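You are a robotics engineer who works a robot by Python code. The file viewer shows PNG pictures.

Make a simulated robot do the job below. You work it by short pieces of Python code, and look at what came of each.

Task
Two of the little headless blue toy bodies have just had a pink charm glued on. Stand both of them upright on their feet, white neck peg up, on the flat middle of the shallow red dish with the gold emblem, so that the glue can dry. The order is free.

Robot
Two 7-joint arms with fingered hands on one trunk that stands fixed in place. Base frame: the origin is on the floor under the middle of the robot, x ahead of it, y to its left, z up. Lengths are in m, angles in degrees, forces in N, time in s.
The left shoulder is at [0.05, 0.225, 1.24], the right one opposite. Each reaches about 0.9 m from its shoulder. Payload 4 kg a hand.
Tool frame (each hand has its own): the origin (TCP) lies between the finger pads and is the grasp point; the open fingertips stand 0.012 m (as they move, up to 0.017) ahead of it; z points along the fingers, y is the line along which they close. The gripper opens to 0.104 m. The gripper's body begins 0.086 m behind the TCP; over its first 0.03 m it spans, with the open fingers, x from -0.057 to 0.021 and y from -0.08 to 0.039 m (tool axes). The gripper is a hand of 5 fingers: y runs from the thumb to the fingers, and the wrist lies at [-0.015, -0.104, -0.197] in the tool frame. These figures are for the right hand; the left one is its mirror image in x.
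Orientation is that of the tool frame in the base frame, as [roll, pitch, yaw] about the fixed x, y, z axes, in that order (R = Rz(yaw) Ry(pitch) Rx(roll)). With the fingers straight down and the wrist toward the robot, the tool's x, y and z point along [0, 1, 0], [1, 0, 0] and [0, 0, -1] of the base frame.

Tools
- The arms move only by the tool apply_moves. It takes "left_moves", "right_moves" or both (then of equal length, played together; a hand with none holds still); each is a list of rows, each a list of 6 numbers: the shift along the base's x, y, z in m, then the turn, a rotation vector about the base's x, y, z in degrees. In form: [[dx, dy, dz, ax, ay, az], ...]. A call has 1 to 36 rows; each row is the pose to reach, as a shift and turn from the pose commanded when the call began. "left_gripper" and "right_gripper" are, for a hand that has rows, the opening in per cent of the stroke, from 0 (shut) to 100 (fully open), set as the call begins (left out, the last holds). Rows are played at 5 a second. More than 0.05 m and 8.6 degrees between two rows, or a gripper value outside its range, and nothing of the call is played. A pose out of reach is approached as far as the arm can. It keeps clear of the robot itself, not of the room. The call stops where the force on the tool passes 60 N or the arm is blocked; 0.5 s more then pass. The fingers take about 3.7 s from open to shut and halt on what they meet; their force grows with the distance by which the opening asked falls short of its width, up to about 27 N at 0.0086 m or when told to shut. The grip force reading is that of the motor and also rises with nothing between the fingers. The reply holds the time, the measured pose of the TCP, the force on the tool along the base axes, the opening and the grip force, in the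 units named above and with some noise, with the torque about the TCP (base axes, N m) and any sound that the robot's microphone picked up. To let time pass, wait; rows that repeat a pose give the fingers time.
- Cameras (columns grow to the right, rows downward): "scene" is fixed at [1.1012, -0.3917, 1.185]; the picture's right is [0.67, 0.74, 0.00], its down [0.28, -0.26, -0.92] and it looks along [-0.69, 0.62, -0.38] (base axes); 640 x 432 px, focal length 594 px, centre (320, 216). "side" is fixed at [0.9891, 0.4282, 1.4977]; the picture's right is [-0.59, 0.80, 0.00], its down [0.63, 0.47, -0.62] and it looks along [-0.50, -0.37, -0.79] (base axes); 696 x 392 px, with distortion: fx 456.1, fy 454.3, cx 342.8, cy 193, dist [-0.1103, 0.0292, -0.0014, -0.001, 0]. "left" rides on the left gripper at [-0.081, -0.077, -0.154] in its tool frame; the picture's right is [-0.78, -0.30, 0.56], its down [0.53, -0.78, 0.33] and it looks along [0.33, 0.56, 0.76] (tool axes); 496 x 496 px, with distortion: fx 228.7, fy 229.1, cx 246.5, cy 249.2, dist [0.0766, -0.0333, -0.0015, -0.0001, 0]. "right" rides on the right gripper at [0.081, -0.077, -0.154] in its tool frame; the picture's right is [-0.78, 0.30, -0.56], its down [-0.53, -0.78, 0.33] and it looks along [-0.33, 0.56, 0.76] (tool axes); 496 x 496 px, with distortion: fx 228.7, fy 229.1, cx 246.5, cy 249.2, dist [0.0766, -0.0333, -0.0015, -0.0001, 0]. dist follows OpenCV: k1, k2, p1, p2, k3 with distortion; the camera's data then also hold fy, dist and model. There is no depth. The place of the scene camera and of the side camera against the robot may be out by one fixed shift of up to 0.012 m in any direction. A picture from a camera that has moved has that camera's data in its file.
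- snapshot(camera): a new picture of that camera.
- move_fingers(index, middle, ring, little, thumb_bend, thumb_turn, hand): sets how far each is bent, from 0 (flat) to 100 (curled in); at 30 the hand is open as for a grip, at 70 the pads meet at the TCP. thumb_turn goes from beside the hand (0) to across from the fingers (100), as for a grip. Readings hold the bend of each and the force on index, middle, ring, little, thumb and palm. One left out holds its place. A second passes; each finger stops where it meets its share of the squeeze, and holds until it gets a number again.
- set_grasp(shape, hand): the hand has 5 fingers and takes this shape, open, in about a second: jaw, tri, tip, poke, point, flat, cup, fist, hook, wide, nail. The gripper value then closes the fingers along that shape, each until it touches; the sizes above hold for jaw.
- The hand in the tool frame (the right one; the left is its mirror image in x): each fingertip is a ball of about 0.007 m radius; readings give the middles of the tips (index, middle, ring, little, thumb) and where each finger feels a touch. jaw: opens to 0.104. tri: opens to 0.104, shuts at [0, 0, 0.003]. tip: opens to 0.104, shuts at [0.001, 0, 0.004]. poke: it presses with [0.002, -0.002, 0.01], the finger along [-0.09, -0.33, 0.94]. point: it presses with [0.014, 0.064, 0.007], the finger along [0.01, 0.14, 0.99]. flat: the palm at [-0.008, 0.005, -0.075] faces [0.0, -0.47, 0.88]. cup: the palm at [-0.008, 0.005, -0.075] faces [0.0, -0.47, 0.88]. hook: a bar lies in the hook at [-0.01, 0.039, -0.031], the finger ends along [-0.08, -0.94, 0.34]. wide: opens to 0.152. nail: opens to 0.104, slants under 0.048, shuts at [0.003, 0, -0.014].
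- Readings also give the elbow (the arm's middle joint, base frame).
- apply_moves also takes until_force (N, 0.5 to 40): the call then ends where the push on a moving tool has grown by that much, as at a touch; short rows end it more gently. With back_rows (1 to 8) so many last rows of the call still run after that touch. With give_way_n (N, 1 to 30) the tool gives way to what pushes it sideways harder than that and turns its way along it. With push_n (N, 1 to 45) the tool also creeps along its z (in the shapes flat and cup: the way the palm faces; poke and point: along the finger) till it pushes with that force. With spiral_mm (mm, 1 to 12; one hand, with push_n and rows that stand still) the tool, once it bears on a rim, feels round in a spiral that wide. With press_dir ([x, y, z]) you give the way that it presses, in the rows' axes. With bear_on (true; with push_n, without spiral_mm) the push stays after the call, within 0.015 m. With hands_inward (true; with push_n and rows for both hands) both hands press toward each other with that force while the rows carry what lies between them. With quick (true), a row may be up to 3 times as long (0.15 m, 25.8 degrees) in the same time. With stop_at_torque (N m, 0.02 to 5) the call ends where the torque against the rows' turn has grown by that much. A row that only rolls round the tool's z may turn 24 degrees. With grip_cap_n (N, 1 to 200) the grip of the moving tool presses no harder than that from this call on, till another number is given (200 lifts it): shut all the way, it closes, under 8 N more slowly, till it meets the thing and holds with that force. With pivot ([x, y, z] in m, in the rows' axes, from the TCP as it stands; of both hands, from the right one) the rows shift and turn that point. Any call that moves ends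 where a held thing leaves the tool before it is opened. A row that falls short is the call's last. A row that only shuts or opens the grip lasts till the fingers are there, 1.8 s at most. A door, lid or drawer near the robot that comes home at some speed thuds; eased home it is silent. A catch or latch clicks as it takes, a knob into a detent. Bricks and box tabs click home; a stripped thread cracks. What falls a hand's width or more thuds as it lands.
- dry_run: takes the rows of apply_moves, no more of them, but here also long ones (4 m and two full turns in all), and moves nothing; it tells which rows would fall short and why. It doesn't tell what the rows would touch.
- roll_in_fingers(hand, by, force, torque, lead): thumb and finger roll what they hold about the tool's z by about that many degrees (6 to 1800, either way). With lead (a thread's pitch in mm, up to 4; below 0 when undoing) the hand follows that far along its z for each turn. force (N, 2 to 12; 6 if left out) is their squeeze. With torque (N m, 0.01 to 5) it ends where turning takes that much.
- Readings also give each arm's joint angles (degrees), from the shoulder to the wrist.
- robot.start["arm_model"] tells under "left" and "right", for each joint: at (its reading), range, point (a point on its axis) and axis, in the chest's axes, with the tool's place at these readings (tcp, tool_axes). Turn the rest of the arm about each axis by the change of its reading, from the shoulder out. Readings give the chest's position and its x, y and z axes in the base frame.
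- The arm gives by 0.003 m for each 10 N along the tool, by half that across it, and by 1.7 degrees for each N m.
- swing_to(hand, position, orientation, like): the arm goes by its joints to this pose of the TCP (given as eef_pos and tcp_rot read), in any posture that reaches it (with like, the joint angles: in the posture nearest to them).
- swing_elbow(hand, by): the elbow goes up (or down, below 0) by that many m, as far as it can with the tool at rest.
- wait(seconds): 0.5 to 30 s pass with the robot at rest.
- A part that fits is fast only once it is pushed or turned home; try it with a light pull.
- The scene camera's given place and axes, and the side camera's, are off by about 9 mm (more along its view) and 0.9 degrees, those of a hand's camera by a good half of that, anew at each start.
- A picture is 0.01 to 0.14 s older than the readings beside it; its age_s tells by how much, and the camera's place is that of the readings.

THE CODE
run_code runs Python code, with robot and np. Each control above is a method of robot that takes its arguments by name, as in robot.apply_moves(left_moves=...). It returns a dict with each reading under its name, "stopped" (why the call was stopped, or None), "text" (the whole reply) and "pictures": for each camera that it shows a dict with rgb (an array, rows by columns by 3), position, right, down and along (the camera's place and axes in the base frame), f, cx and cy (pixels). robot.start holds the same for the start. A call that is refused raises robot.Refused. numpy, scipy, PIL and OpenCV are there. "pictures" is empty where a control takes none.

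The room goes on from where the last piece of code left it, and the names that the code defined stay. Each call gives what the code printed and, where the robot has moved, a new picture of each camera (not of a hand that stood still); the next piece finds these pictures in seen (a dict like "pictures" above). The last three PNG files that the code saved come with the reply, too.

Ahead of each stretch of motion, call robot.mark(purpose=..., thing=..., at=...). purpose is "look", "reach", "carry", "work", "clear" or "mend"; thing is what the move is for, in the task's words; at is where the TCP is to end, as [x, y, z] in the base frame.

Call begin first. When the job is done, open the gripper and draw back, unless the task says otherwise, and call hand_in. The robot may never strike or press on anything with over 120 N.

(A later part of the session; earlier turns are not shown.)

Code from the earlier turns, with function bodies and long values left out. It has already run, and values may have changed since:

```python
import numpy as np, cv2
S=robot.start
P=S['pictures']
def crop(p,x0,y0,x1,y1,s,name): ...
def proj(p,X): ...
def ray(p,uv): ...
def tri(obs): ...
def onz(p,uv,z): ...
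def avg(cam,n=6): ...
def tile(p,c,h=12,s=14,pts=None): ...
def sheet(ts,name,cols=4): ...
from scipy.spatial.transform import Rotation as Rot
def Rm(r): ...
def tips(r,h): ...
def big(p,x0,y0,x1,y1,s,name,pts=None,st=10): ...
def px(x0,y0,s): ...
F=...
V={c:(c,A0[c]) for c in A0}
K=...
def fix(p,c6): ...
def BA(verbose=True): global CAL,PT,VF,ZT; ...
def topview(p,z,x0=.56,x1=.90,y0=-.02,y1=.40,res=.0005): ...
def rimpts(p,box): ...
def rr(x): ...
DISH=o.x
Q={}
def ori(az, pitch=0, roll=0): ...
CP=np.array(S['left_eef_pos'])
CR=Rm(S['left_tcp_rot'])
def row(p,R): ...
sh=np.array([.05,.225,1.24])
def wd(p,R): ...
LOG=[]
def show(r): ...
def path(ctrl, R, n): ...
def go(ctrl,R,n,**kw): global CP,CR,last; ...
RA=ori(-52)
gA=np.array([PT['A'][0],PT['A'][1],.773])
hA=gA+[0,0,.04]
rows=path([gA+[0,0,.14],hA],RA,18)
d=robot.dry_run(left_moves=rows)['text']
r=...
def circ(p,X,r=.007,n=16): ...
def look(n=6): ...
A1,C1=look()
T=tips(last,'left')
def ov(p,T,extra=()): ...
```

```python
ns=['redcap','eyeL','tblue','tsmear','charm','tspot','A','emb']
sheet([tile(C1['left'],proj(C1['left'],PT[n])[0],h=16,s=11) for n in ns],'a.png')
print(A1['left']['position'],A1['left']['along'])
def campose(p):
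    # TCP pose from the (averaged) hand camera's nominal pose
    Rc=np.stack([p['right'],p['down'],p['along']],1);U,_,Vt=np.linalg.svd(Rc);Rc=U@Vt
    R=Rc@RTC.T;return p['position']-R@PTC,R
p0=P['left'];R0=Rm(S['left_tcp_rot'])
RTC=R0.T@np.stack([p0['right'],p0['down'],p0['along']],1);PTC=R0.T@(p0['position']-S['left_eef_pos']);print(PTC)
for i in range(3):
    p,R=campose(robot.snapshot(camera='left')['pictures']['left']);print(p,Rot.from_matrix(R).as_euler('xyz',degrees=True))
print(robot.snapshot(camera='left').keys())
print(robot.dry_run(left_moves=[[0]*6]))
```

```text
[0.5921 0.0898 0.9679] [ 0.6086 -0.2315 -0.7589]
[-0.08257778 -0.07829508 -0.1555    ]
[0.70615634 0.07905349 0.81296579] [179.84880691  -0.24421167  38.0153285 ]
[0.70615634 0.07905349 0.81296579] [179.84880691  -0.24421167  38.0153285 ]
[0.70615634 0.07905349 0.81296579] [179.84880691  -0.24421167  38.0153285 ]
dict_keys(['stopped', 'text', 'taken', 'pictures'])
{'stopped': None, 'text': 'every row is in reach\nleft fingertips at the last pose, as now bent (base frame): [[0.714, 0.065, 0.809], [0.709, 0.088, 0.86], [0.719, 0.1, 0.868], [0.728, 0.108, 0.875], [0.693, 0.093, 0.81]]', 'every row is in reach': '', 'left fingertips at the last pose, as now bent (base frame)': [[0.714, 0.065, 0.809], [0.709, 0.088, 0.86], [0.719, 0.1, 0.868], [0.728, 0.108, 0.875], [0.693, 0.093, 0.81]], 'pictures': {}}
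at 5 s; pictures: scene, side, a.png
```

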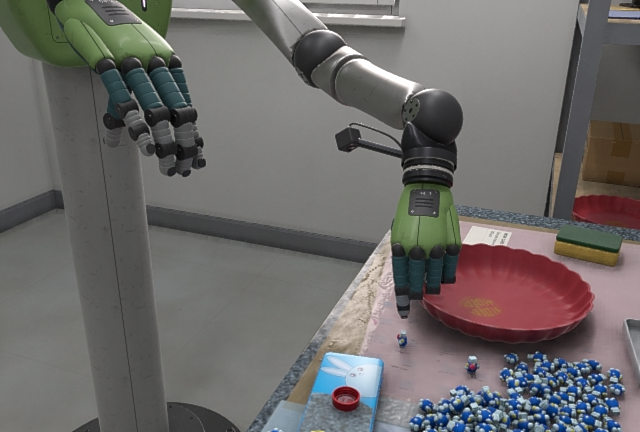

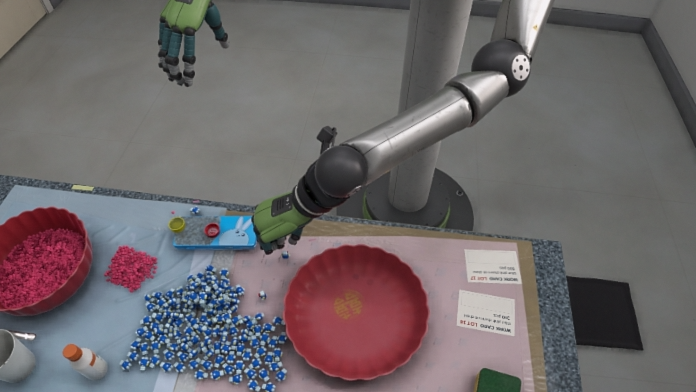

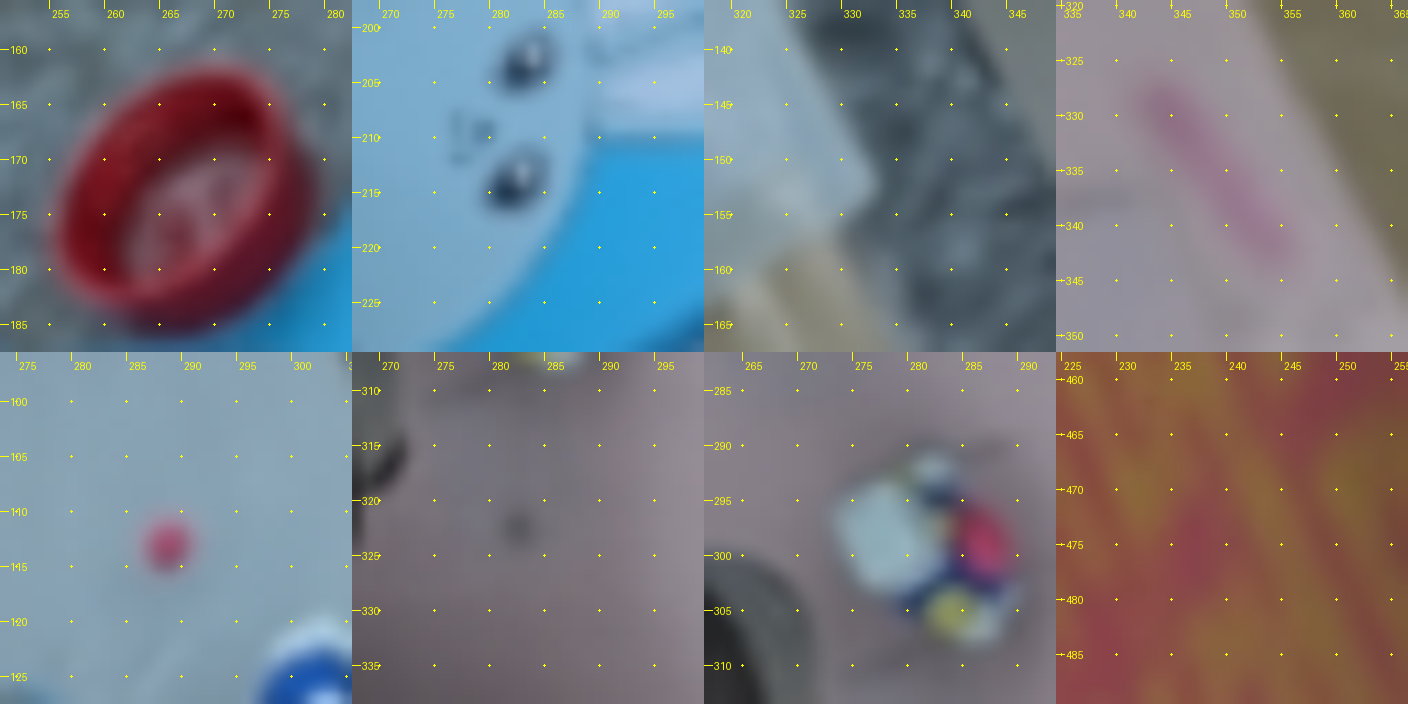

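```python
V['l1']=('left',A1['left'])
for n,uv in {'redcap':(265.9,172.2),'eyeL':(282.3,213.8),'eyeR':(283.4,203.2),'tblue':(333.6,153),'tsmear':(349,335.3),'charm':(288.7,113.1),'tspot':(282.6,322.5),'A':(277.5,298.3)}.items(): F[n]['l1']=uv
F['Ai1']={'l1':(250.5,272.8),'scene':(403.3,312.3)}
K+=[('l1',T[0],(250.5,272.8)),('l1',T[4],(262.5,308.8)),('scene',T[0],(403.3,312.3))]
BA(False)
print(T[[0,4]])
th=onz(VF['l1'],(262.5,308.8),PT['Ai1'][2]+.0004);print('thumb seen',th)
mid=(th+PT['Ai1'])/2;print('mid seen',mid,'read',T[[0,4]].mean(0),'CP',CP)
print('toy-mid in tool',RA.T@(PT['A']-mid),RA.T@(PT['A']-T[[0,4]].mean(0)),RA.T@(PT['Ai1']-th))
sheet([topview(VF[c],PT['A'][2],PT['A'][0]-.016,PT['A'][0]+.016,PT['A'][1]-.016,PT['A'][1]+.016,.00005) for c in ['l1','scene']],'b.png',2)
```

```text
cost 28.028965356048914 n 258 ZT 0.7498954342173868 0.0007915554809153693
scene [-12.1  12.4  -3.7] [ 0.26 -0.44 -0.81]
side [-1.6 -6.   3.4] [-0.13 -0.06  0.57]
left [-4.3  2.2  0.4] [-0.1  -0.48  0.05]
right [-3.4 -2.3 -2.5] [ 0.22 -0.09 -0.16]
A [0.7046 0.0795 0.771 ] [0.6 0.4 0.7] {'scene': [-0.2, -0.0], 'side': [0.1, -0.0], 'right': [0.1, 0.1], 'left': [-0.0, 0.2], 'l1': [-0.2, -0.0]}
B [0.7908 0.1007 0.7708] [0.7 0.6 0.8] {'scene': [0.1, 0.2], 'side': [0.2, -0.2], 'right': [-0.1, -0.0], 'left': [0.0, -0.2]}
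Ai1 [0.7148 0.0655 0.8087] [0.6 0.5 0.7] {'l1': [0.1, -0.1], 'scene': [0.2, -0.1]}
[[0.71423381 0.06467398 0.80892673]
 [0.69306847 0.09306186 0.80926774]]
thumb seen [0.69446717 0.09254323 0.80907261]
mid seen [0.70462758 0.07901724 0.80887261] read [0.70365114 0.07886792 0.80909724] CP [0.70475806 0.07963951 0.813     ]
toy-mid in tool [ 0.00028773 -0.0004491   0.03785268] [1.14911193e-03 3.43848432e-05 3.80773066e-02] [-0.00064183  0.03382799  0.0004    ]
at 5 s; pictures: b.png
```

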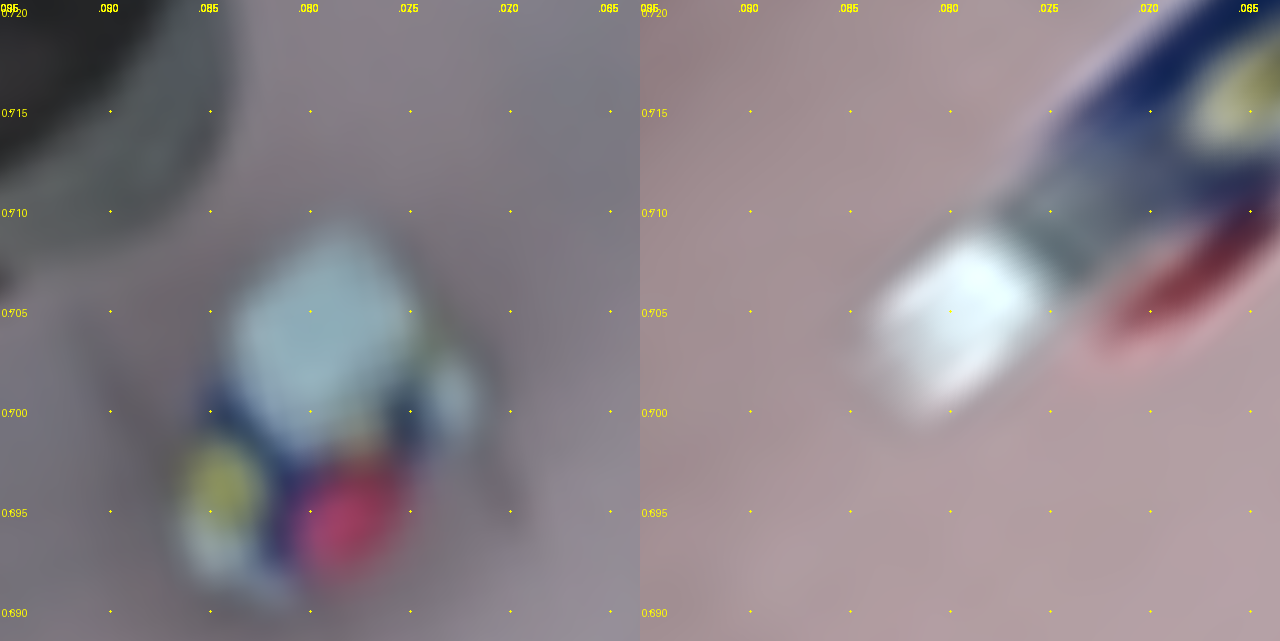

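```python
gA=CP+RA@np.array([.0005,-.0007,.0397])
robot.mark(purpose='reach',thing='first blue toy body with a pink charm',at=gA.tolist())
r=go([gA],RA,7,left_gripper=15)
A2,C2=look();T=tips(last,'left')
big(C2['left'],225,255,295,325,14,'a.png',pts=ov(C2['left'],T,[PT['A']]),st=5)
big(C2['scene'],380,305,425,355,16,'b.png',pts=ov(C2['scene'],T,[PT['A']]),st=5)
big(C2['side'],255,225,315,275,14,'c.png',pts=ov(C2['side'],T,[PT['A']]),st=5)
print(CP,campose(A2['left'])[0])
```

```text
stopped None
clock 6.6
left_eef_pos [0.7045, 0.0801, 0.7747]
left_tcp_rot [179.9, -0.1, 38.0]
left_wrist_force [0.5, -1.1, 0.1]
left_grip_width 0.0131
left_gripper_force 0.0
left_bend [62.0, 93.0, 95.0, 96.0, 65.0, 100.0]
left_finger forces [0.0, 0.1, 0.1, 0.0, 0.0, 0.0]
left_fingertips [[0.0005, 0.0155, 0.0041], [0.0087, -0.004, -0.0473], [0.0246, -0.0071, -0.0555], [0.0354, -0.0082, -0.0611], [-0.0001, -0.0157, 0.0034]]
left_joint angles [52.6, 6.2, -38.9, 35.1, 60.3, -52.3, -47.0]
tips [[0.7144, 0.0682, 0.7706], [0.7088, 0.0886, 0.822], [0.7194, 0.1009, 0.8302], [0.7272, 0.1084, 0.8358], [0.6948, 0.0924, 0.7713]]
["left joints allow a turn about the tool's z of: [10.0, -100.0]"]
[0.7047211  0.08049895 0.7733    ] [0.70533122 0.08056943 0.77345895]
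at 7 s; pictures: scene, left, side, a.png, b.png, c.png
```

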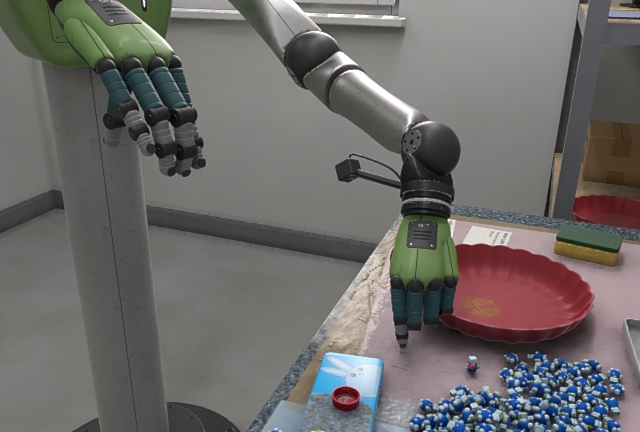

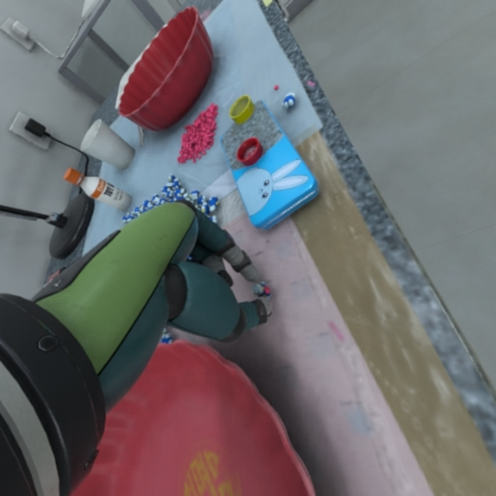

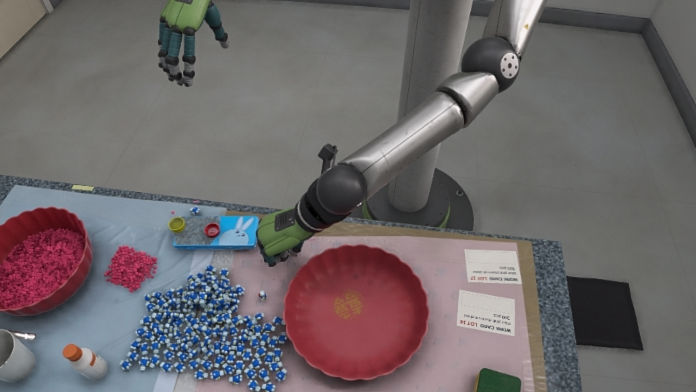

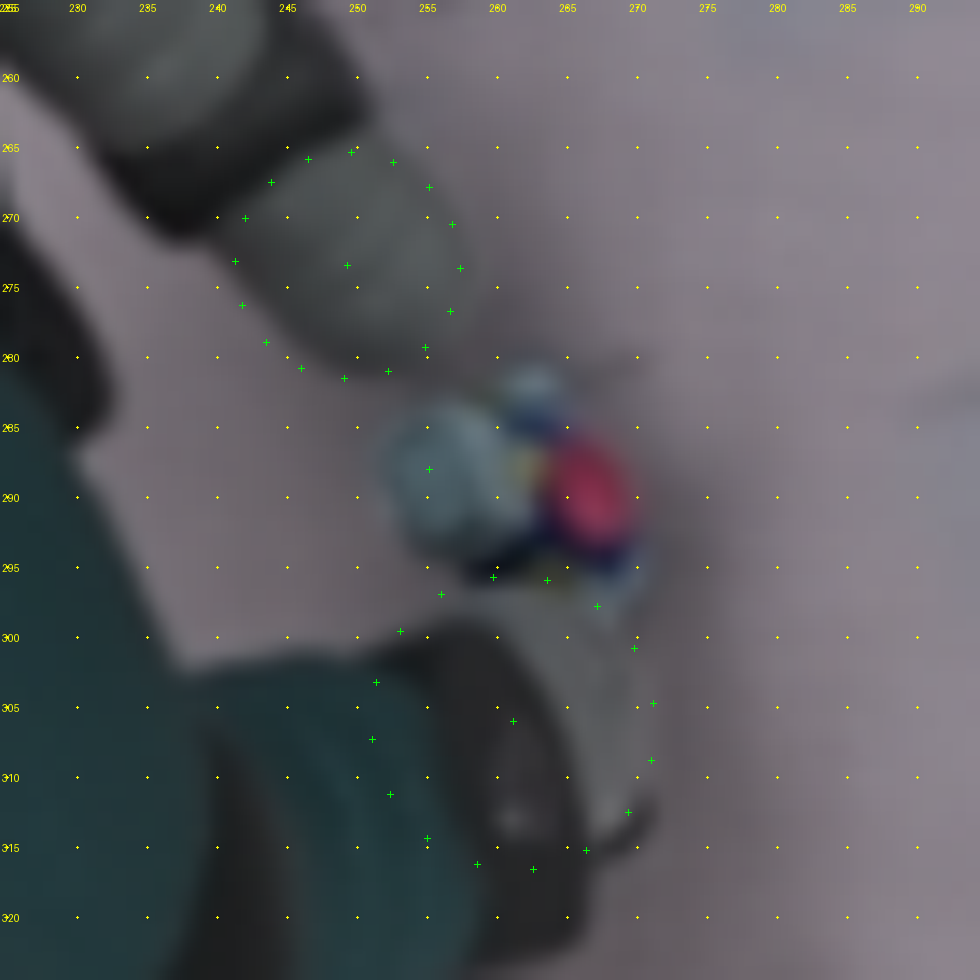

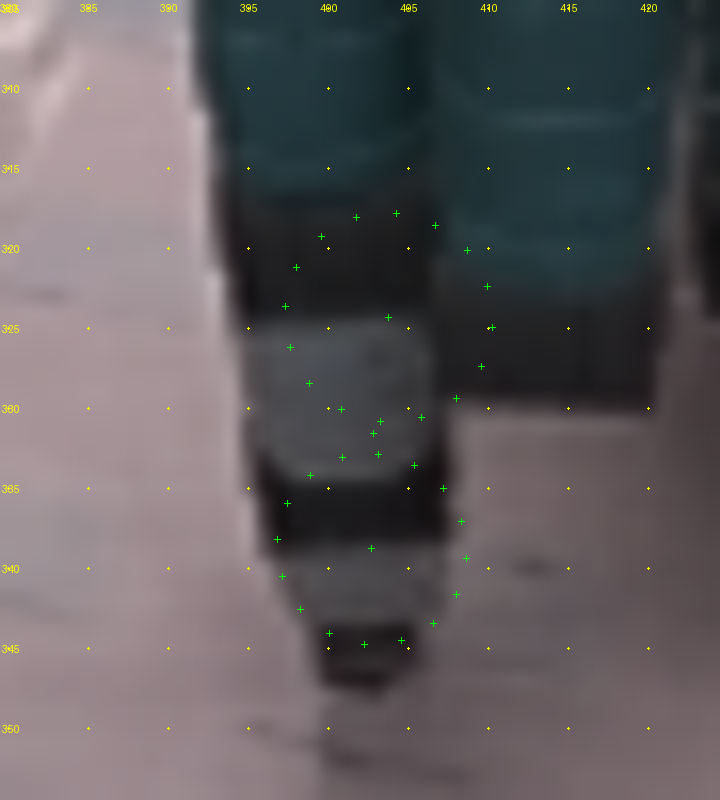

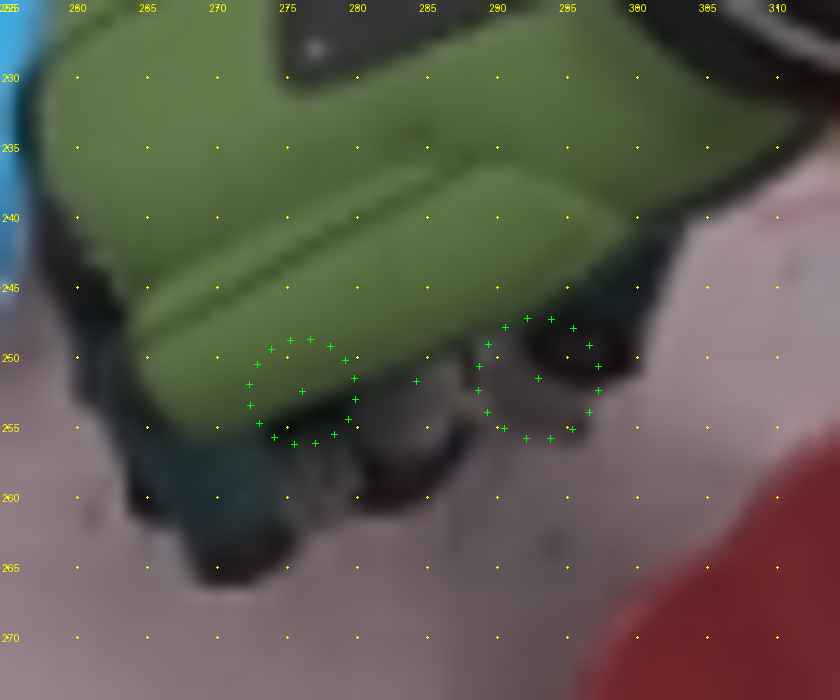

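```python
last=robot.apply_moves(left_moves=[[0]*6],left_gripper=0,grip_cap_n=3);LOG.append(last);show(last)
A3,C3=look();T=tips(last,'left')
sheet([big(C2['left'],225,255,295,325,10,None,st=5),big(C3['left'],225,255,295,325,10,None,st=5)],'a.png',2)
print(last['text'])
```

```text
stopped None
clock 7.7
left_eef_pos [0.7045, 0.0802, 0.7742]
left_tcp_rot [179.9, -0.1, 38.1]
left_wrist_force [0.5, 0.1, 0.1]
left_grip_width 0.0041
left_gripper_force 2.9
left_bend [67.0, 95.0, 97.0, 98.0, 68.0, 100.0]
left_finger forces [2.7, 0.0, 0.0, 0.0, 2.7, 0.0]
left_fingertips [[-0.0004, 0.0087, 0.004], [0.0089, -0.0042, -0.0514], [0.025, -0.007, -0.059], [0.0369, -0.0082, -0.0633], [0.0001, -0.0116, 0.0034]]
left_joint angles [52.6, 6.1, -38.9, 35.1, 60.3, -52.2, -47.0]
tips [[0.7096, 0.0731, 0.7702], [0.7088, 0.089, 0.8256], [0.7197, 0.1012, 0.8332], [0.7283, 0.1094, 0.8375], [0.6974, 0.0894, 0.7708]]
['left_mean force: [-0.3, -0.2, 0.38]', 'left_touch: [[-0.0015, 0.003, 0.005], -, -, -, [-0.0008, -0.0036, 0.0025]]', "left joints allow a turn about the tool's z of: [10.0, -100.0]"]
clock: 7.7
left_eef_pos: [0.7045, 0.0802, 0.7742]
left_tcp_rot: [179.9, -0.1, 38.1]
left_wrist_force: [0.5, 0.1, 0.1]
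left_mean force: [-0.3, -0.2, 0.38]
left_wrist_torque: [0.0, 0.0, 0.03]
left_grip_width: 0.0041
left_gripper_force: 2.9
left_shape: tip
left_bend: [67.0, 95.0, 97.0, 98.0, 68.0, 100.0]
left_finger forces: [2.7, 0.0, 0.0, 0.0, 2.7, 0.0]
left_fingertips: [[-0.0004, 0.0087, 0.004], [0.0089, -0.0042, -0.0514], [0.025, -0.007, -0.059], [0.0369, -0.0082, -0.0633], [0.0001, -0.0116, 0.0034]]
left_touch: [[-0.0015, 0.003, 0.005], -, -, -, [-0.0008, -0.0036, 0.0025]]
left_joint angles: [52.6, 6.1, -38.9, 35.1, 60.3, -52.2, -47.0]
left_elbow: [0.3392, 0.2499, 1.0396]
right_eef_pos: [0.5885, -0.1698, 1.021]
right_tcp_rot: [-179.9, 0.0, 101.1]
right_wrist_force: [-0.6, -0.2, 0.5]
right_mean force: [0.03, -0.11, 0.16]
right_wrist_torque: [-0.03, 0.01, -0.01]
right_grip_width: 0.1034
right_gripper_force: 0.1
right_shape: jaw
right_bend: [30.0, 30.0, 30.0, 30.0, 30.0, 97.0]
right_finger forces: [0.1, 0.0, 0.0, 0.1, 0.1, 0.0]
right_fingertips: [[0.0062, 0.0583, 0.0026], [-0.0103, 0.0588, 0.0041], [-0.0276, 0.0586, -0.0001], [-0.0433, 0.0562, -0.0192], [-0.0005, -0.0593, 0.0021]]
right_joint angles: [48.7, 33.5, -37.4, 106.5, 39.1, -90.2, 31.4]
right_elbow: [0.2844, -0.4072, 1.0557]
left joints allow a turn about the tool's z of: [10.0, -100.0]
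chest position: [-0.0006, -0.0008, 1.2398]
chest axes: [[1.0, 0.0, 0.0], [0.0, 1.0, 0.0], [0.0, 0.0, 1.0]]
at 8 s; pictures: scene, left, side, a.png
```

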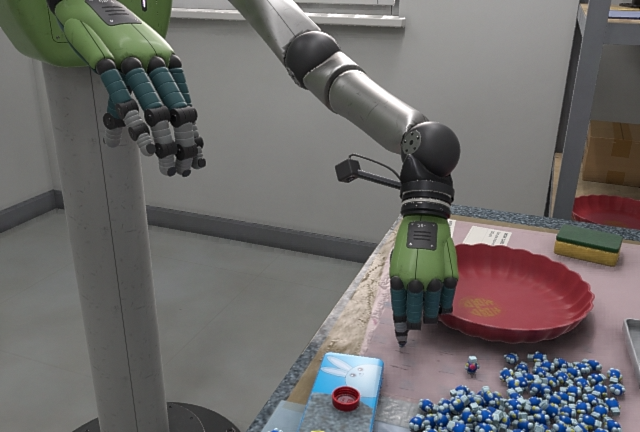

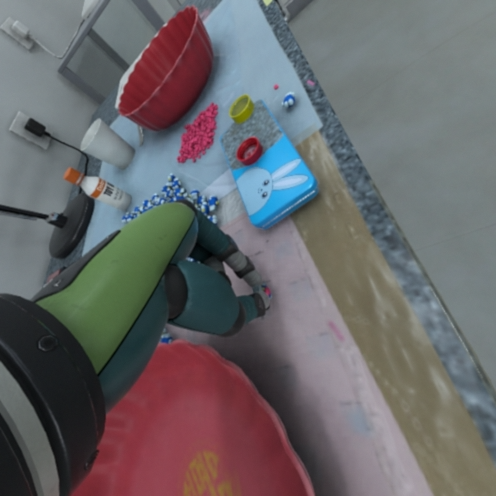

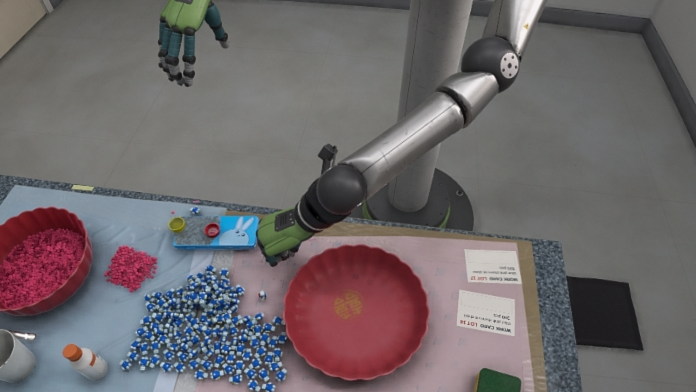

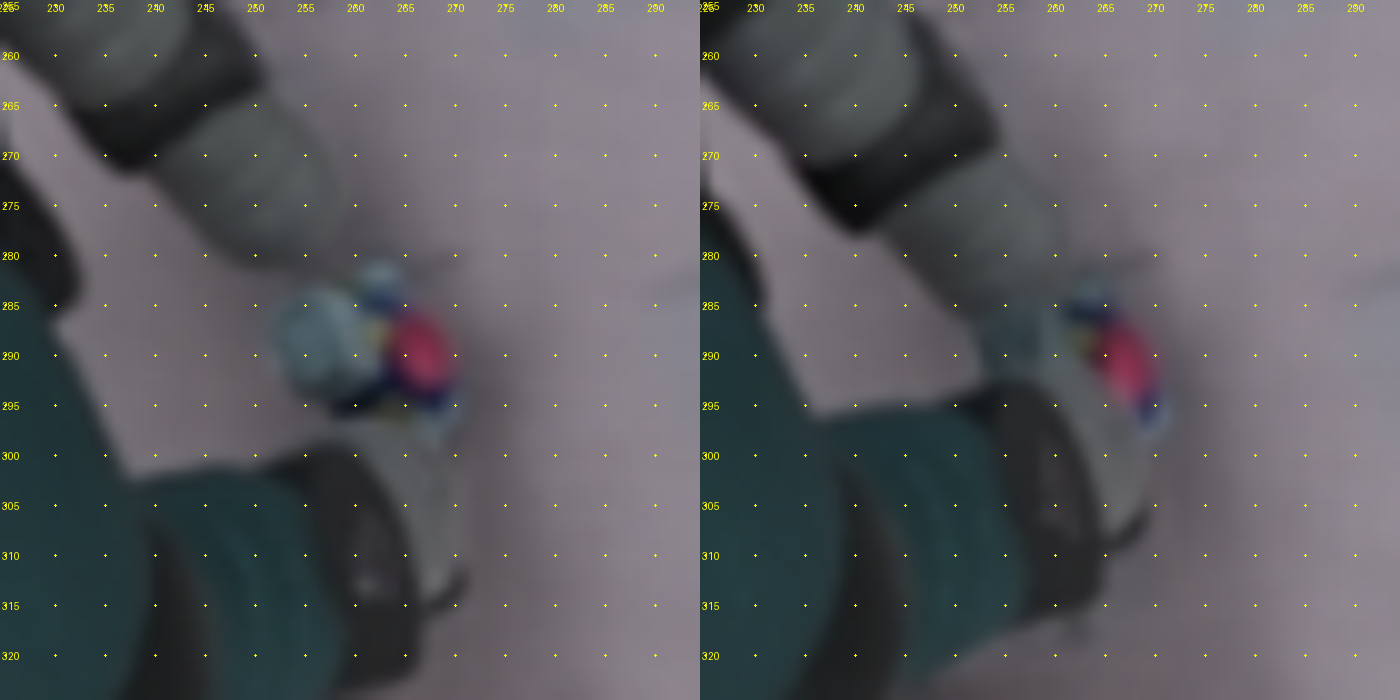

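```python
def sample(p,z,xs,ys):
    Y,X=np.meshgrid(ys,xs)
    uv=proj(p,np.stack([X.ravel(),Y.ravel(),np.full(X.size,z)],1)).astype(np.float32)
    im=p['rgb'].astype(np.float32);g=(im[...,1])/(im[...,0]+1)
    return cv2.remap(g,uv[:,0].reshape(X.shape),uv[:,1].reshape(X.shape),cv2.INTER_CUBIC)
xs=np.arange(.688,.748,.0005);ys=np.arange(.207,.26,.0005)
for a,b in [('scene','left'),('scene','side'),('side','left'),('right','left'),('right','side')]:
    zs=np.arange(.748,.760,.0002)
    sc=[np.corrcoef(sample(VF[a],z,xs,ys).ravel(),sample(VF[b],z,xs,ys).ravel())[0,1] for z in zs]
    print(a,b,zs[np.argmax(sc)].round(4),np.max(sc).round(2))
RP=ori(-22)
pA=np.array([.716,.230,gA[2]+.0025])
ctrl=[CP+[0,0,.05],CP+[0,0,.085],pA+[0,0,.075],pA+[0,0,.04],pA+[0,0,.008]]
rows=np.array(path(ctrl,RP,18));W=CP+rows[:,:3]
print(np.c_[np.hypot(W[:,0]-DISH[0],W[:,1]-DISH[1]),W[:,2]-.0235].round(3).tolist())
d=robot.dry_run(left_moves=rows.tolist())['text'];print(d)
```

```text
scene left 0.7526 0.99
scene side 0.7524 0.99
side left 0.7528 0.99
right left 0.748 0.58
right side 0.7532 0.53
[[0.172, 0.752], [0.172, 0.757], [0.172, 0.766], [0.17, 0.777], [0.166, 0.788], [0.157, 0.799], [0.142, 0.808], [0.121, 0.814], [0.097, 0.815], [0.074, 0.813], [0.053, 0.806], [0.038, 0.798], [0.029, 0.788], [0.025, 0.779], [0.023, 0.771], [0.023, 0.765], [0.023, 0.762], [0.023, 0.76]]
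every row is in reach
left fingertips at the last pose, as now bent (base frame): [[0.723, 0.225, 0.78], [0.715, 0.24, 0.835], [0.718, 0.255, 0.843], [0.721, 0.266, 0.848], [0.705, 0.234, 0.781]]
at 8 s; pictures: scene, side
```

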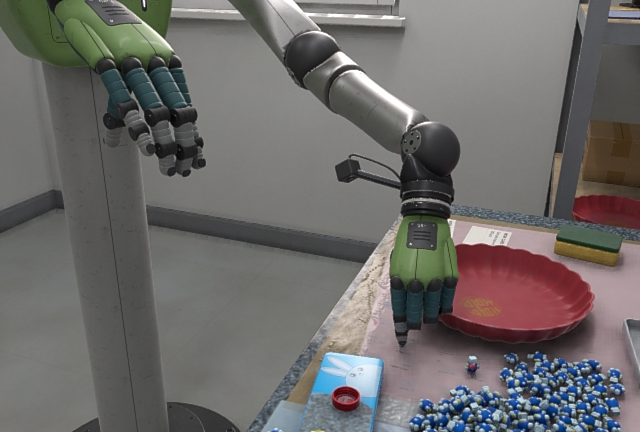

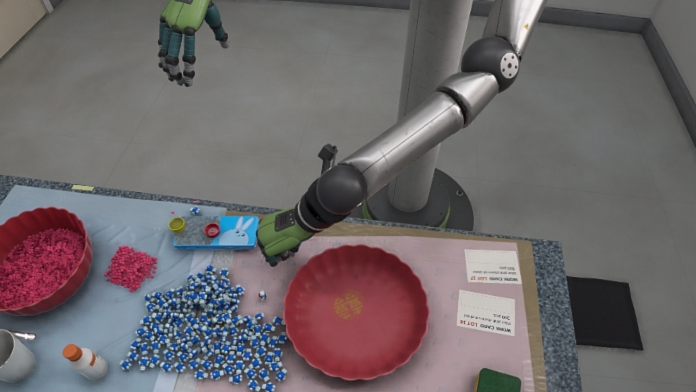

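```python
robot.mark(purpose='carry',thing='first blue toy body with a pink charm',at=pA.tolist())
r=go(ctrl,RP,18)
A4,C4=look();T=tips(last,'left')
sheet([big(C3['left'],235,265,285,315,12,None,st=5),big(C4['left'],235,265,285,315,12,None,st=5)],'a.png',2)
ax=np.array([CP+RP@[0,-.0015,z] for z in (.0023,.0234)])
sheet([tile(C4[c],proj(C4[c],ax).mean(0),h=20,s=16,pts=proj(C4[c],ax)) for c in ['scene','side']],'b.png',2)
print(CP,campose(A3['left'])[0],campose(A4['left'])[0])
```

```text
stopped None
clock 11.5
left_eef_pos [0.7155, 0.2306, 0.7843]
left_tcp_rot [180.0, 0.2, 68.1]
left_wrist_force [-0.2, 0.3, 0.0]
left_grip_width 0.0036
left_gripper_force 3.0
left_bend [67.0, 97.0, 99.0, 100.0, 68.0, 100.0]
left_finger forces [2.7, 0.1, 0.0, 0.0, 2.6, 0.0]
left_fingertips [[-0.0004, 0.0087, 0.004], [0.0093, -0.004, -0.0528], [0.0246, -0.0059, -0.0611], [0.0366, -0.0066, -0.0673], [0.0001, -0.0116, 0.0034]]
left_joint angles [46.1, 20.6, -36.1, 50.6, 46.8, -49.6, -13.4]
tips [[0.7234, 0.227, 0.7803], [0.7153, 0.2409, 0.8371], [0.7193, 0.2558, 0.8453], [0.7231, 0.2672, 0.8515], [0.7048, 0.235, 0.7809]]
['left_touch: [[-0.0016, 0.0034, 0.006], -, -, -, [-0.0008, -0.0039, 0.0032]]', "left joints allow a turn about the tool's z of: [30.0, -90.0]"]
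[0.716  0.23   0.7838] [0.70527242 0.08056034 0.77297638] [0.71764132 0.23084439 0.78371645]
at 12 s; pictures: scene, left, side, a.png, b.png
```

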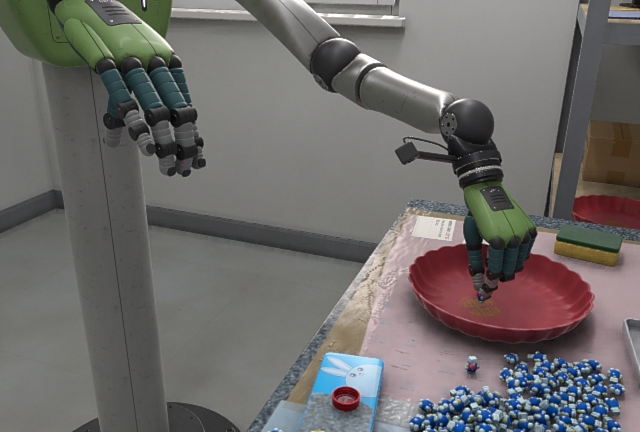

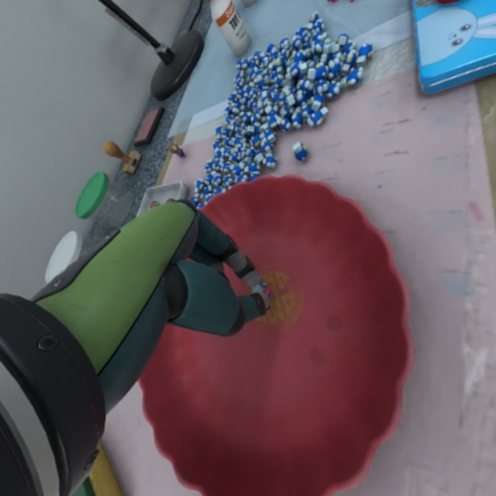

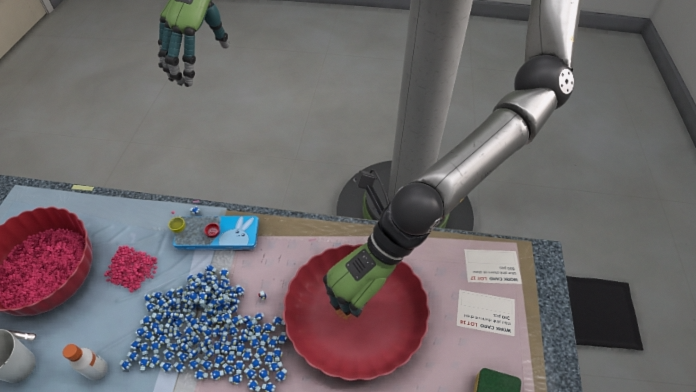

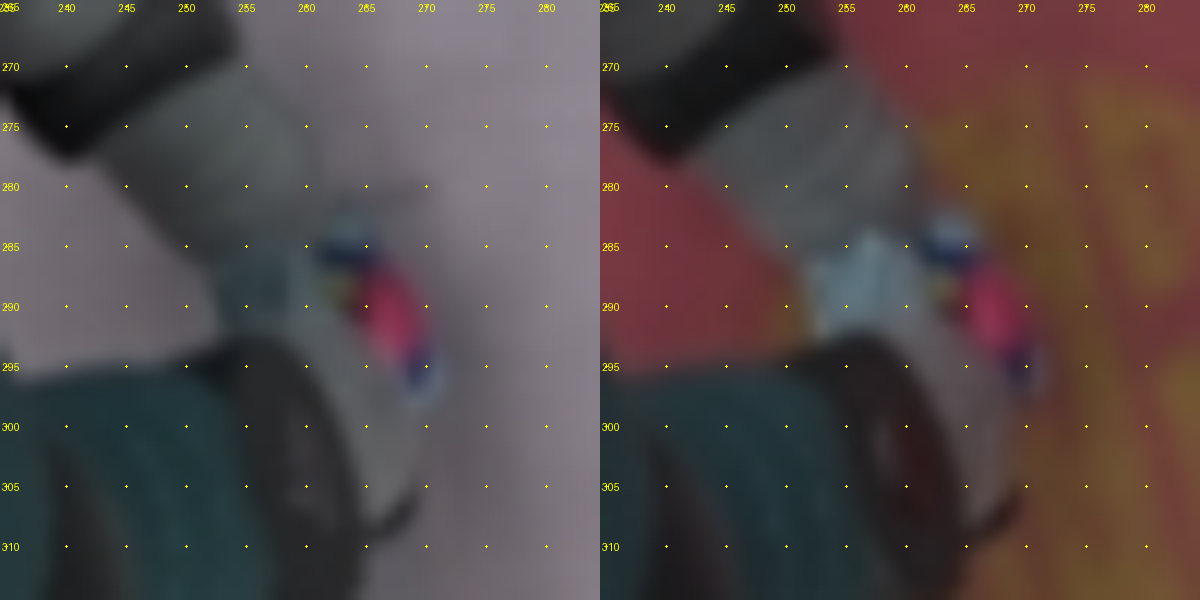

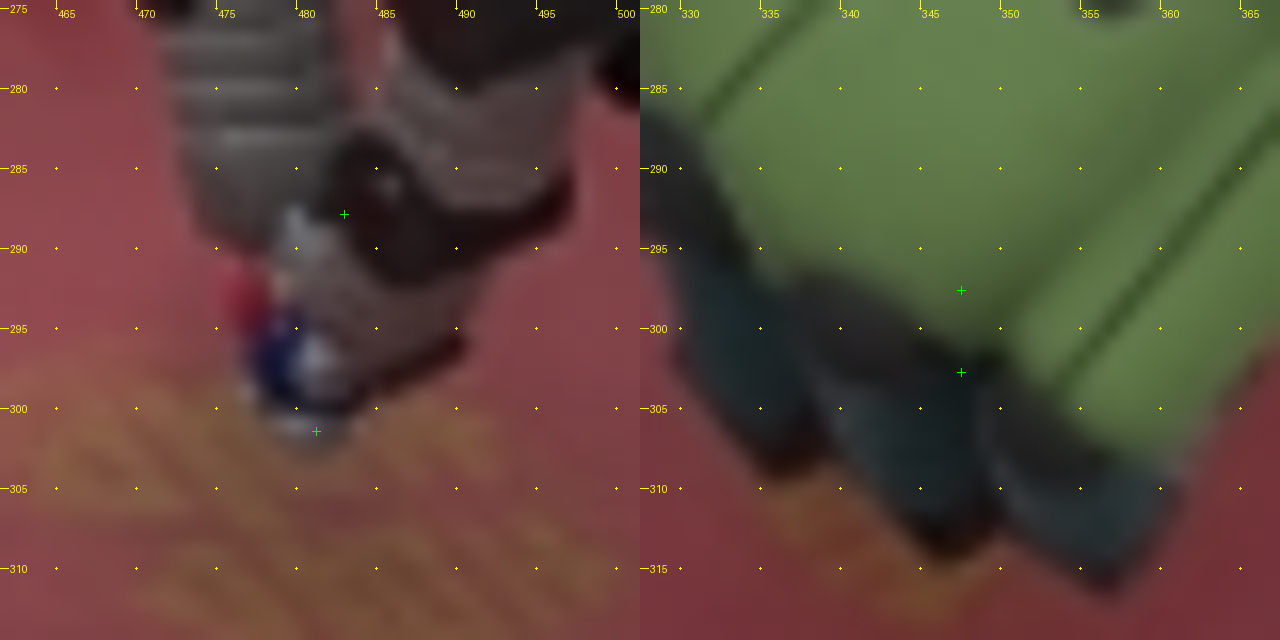

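```python
r=go([CP-[0,0,.0081]],RP,5,until_force=2)
A5,C5=look()
sheet([big(C4['left'],235,265,285,315,12,None,st=5),big(C5['left'],235,265,285,315,12,None,st=5)],'a.png',2)
ax=np.array([CP+RP@[0,-.0015,z] for z in (.0023,.0234)])
sheet([tile(C5['scene'],(482,298),h=20,s=16,pts=proj(C5['scene'],ax)),tile(C4['left'],(300,151),h=20,s=16,pts=proj(C4['left'],[PT['B'],Q['Bch'],Q['BshL'],Q['BshR']]))],'b.png',2)
print(CP,campose(A5['left'])[0])
```

```text
stopped None
clock 13.0
left_eef_pos [0.7151, 0.2291, 0.7763]
left_tcp_rot [180.0, 0.1, 68.1]
left_wrist_force [-0.4, -0.1, -0.3]
left_grip_width 0.0047
left_gripper_force 2.5
left_bend [67.0, 97.0, 99.0, 100.0, 67.0, 100.0]
left_finger forces [2.8, 0.1, 0.0, 0.0, 2.9, 0.0]
left_fingertips [[-0.0004, 0.0087, 0.004], [0.0093, -0.004, -0.0528], [0.0246, -0.0059, -0.0611], [0.0366, -0.0066, -0.0673], [-0.0007, -0.0106, 0.0036]]
left_joint angles [46.2, 20.0, -36.1, 48.8, 47.1, -48.4, -14.5]
tips [[0.723, 0.2255, 0.7723], [0.7149, 0.2393, 0.8291], [0.7188, 0.2542, 0.8374], [0.7227, 0.2656, 0.8435], [0.705, 0.2324, 0.7727]]
['left_touch: [[-0.0007, 0.0037, 0.0039], -, -, -, [-0.0006, -0.0033, 0.0033]]', "left joints allow a turn about the tool's z of: [30.0, -90.0]"]
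[0.716  0.23   0.7757] [0.7172413  0.22975278 0.77601992]
at 13 s; pictures: scene, left, side, a.png, b.png
```

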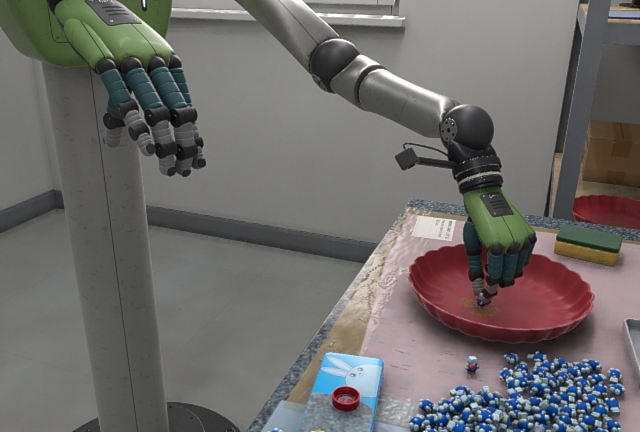

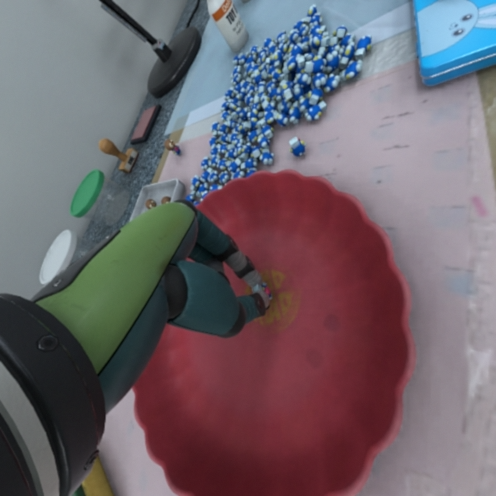

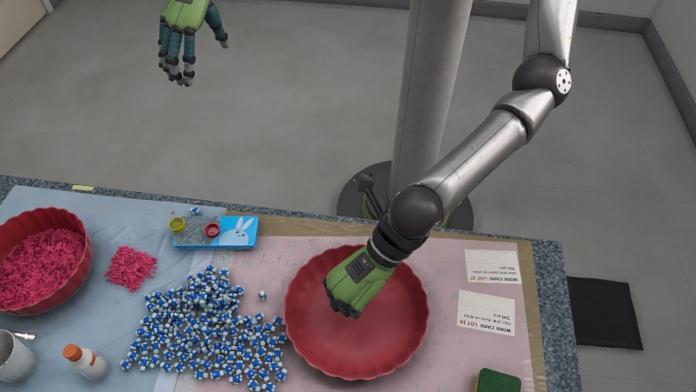

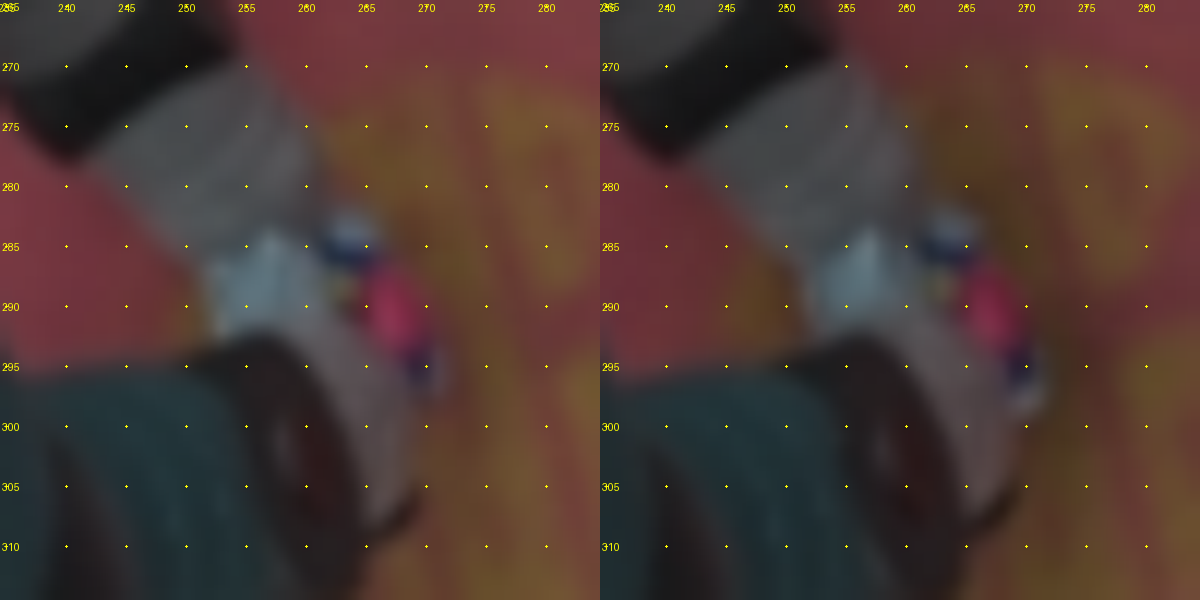

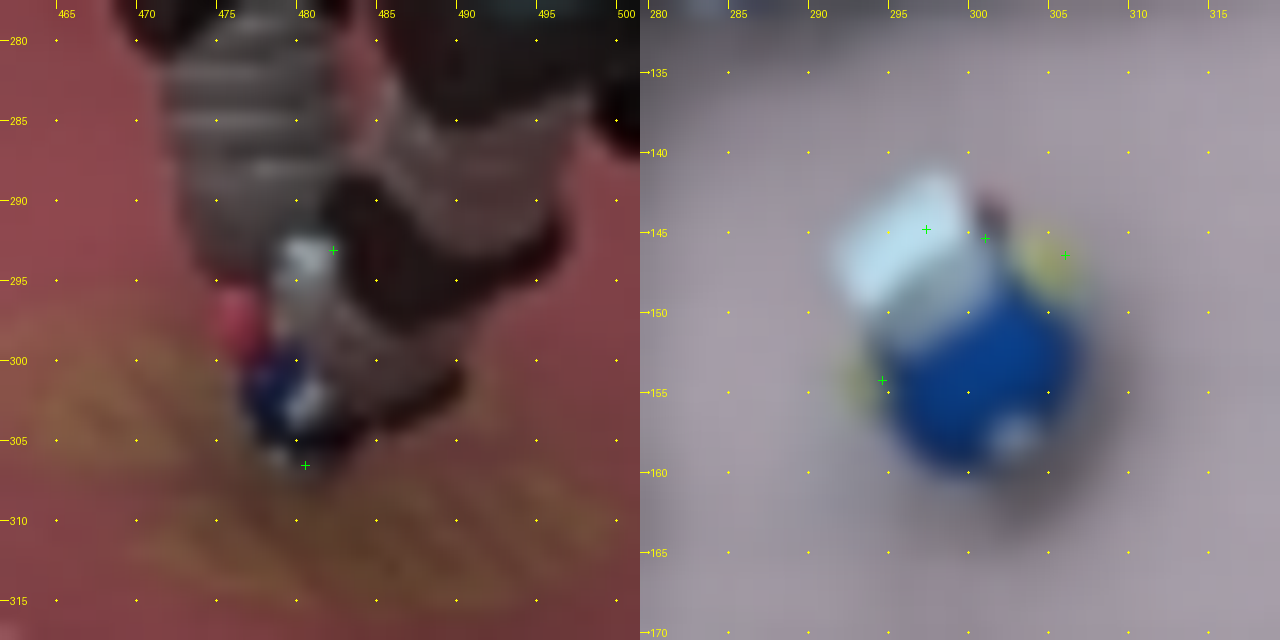

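```python
last=robot.apply_moves(left_moves=[[0,0,-.0006,0,0,0]]);LOG.append(last);CP=CP-[0,0,.0006];show(last)
A6,C6=look()
sheet([big(C5['left'],235,265,285,315,12,None,st=5),big(C6['left'],235,265,285,315,12,None,st=5)],'a.png',2)
print(CP,campose(A6['left'])[0],last['left_wrist_torque'])
```

```text
stopped None
clock 13.3
left_eef_pos [0.7156, 0.2294, 0.7766]
left_tcp_rot [180.0, 0.1, 68.1]
left_wrist_force [-1.0, 0.0, 0.8]
left_grip_width 0.0048
left_gripper_force 2.8
left_bend [67.0, 97.0, 99.0, 100.0, 67.0, 100.0]
left_finger forces [2.9, 0.0, 0.1, 0.0, 3.2, 0.0]
left_fingertips [[-0.0004, 0.0087, 0.004], [0.0093, -0.004, -0.0528], [0.0246, -0.0059, -0.0611], [0.0366, -0.0066, -0.0673], [0.0, -0.01, 0.0029]]
left_joint angles [46.2, 19.9, -36.1, 48.6, 47.1, -48.3, -14.6]
tips [[0.7235, 0.2258, 0.7726], [0.7154, 0.2396, 0.8294], [0.7193, 0.2545, 0.8377], [0.7232, 0.2659, 0.8438], [0.7063, 0.2331, 0.7737]]
['left_touch: [[-0.0009, 0.0027, 0.0051], -, -, -, [-0.0007, -0.004, 0.0041]]', "left joints allow a turn about the tool's z of: [30.0, -90.0]"]
[0.716  0.23   0.7751] [0.71726353 0.23007777 0.77480849] [0.02, 0.02, 0.01]
at 13 s; pictures: scene, side, a.png
```

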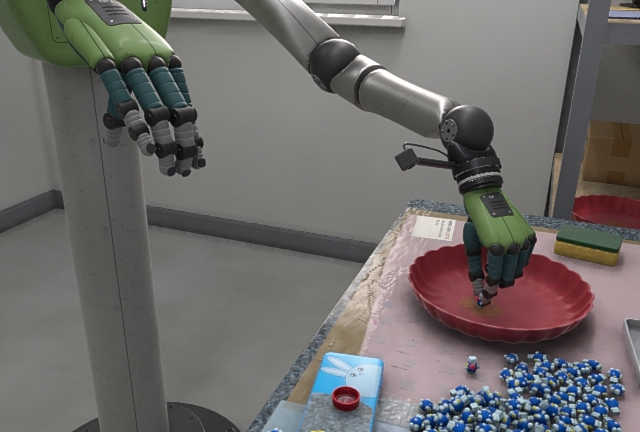

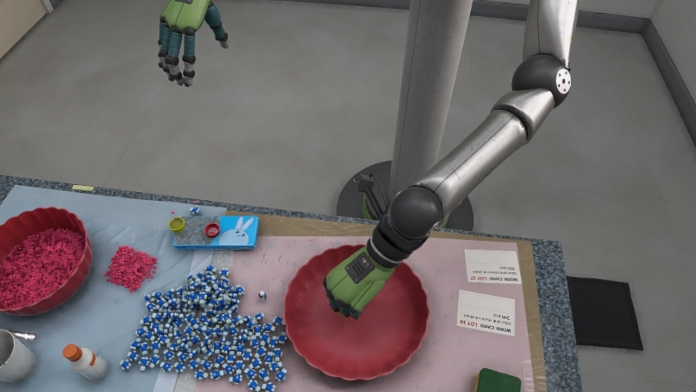

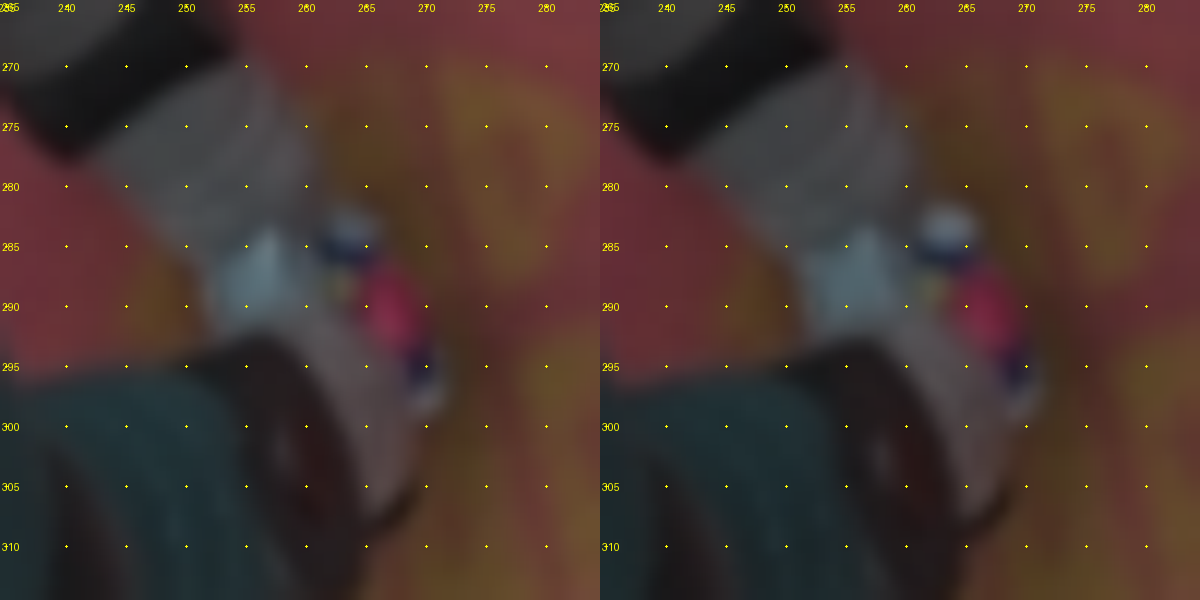

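```python
robot.mark(purpose='clear',thing='first blue toy body with a pink charm',at=CP.tolist())
last=robot.apply_moves(left_moves=[[0]*6],left_gripper=18);LOG.append(last);show(last)
A7,C7=look()
sheet([big(C6['left'],235,265,285,315,12,None,st=5),big(C7['left'],235,265,285,315,12,None,st=5),big(C2['left'],235,265,285,315,12,None,st=5),tile(C7['scene'],(482,298),h=20,s=15)],'a.png',2)
print(CP,campose(A7['left'])[0])
```

```text
stopped None
clock 14.8
left_eef_pos [0.7155, 0.2295, 0.7762]
left_tcp_rot [-179.9, 0.1, 68.1]
left_wrist_force [-0.2, -0.6, 0.0]
left_grip_width 0.0189
left_gripper_force 0.1
left_bend [61.0, 94.0, 96.0, 97.0, 62.0, 100.0]
left_finger forces [0.0, 0.1, 0.0, 0.0, 0.0, 0.1]
left_fingertips [[0.0004, 0.0165, 0.0039], [0.0091, -0.0038, -0.049], [0.0251, -0.0063, -0.0557], [0.0376, -0.0062, -0.063], [-0.0004, -0.0173, 0.0034]]
left_joint angles [46.1, 19.9, -36.1, 48.6, 47.1, -48.3, -14.6]
tips [[0.7309, 0.2237, 0.7723], [0.7155, 0.2394, 0.8252], [0.7191, 0.2552, 0.8319], [0.7239, 0.2668, 0.8391], [0.6993, 0.2356, 0.7728]]
['left_mean force: [-0.09, -0.04, 0.37]', "left joints allow a turn about the tool's z of: [30.0, -90.0]"]
[0.716  0.23   0.7751] [0.71715423 0.23011463 0.77434723]
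at 15 s; pictures: scene, left, side, a.png
```

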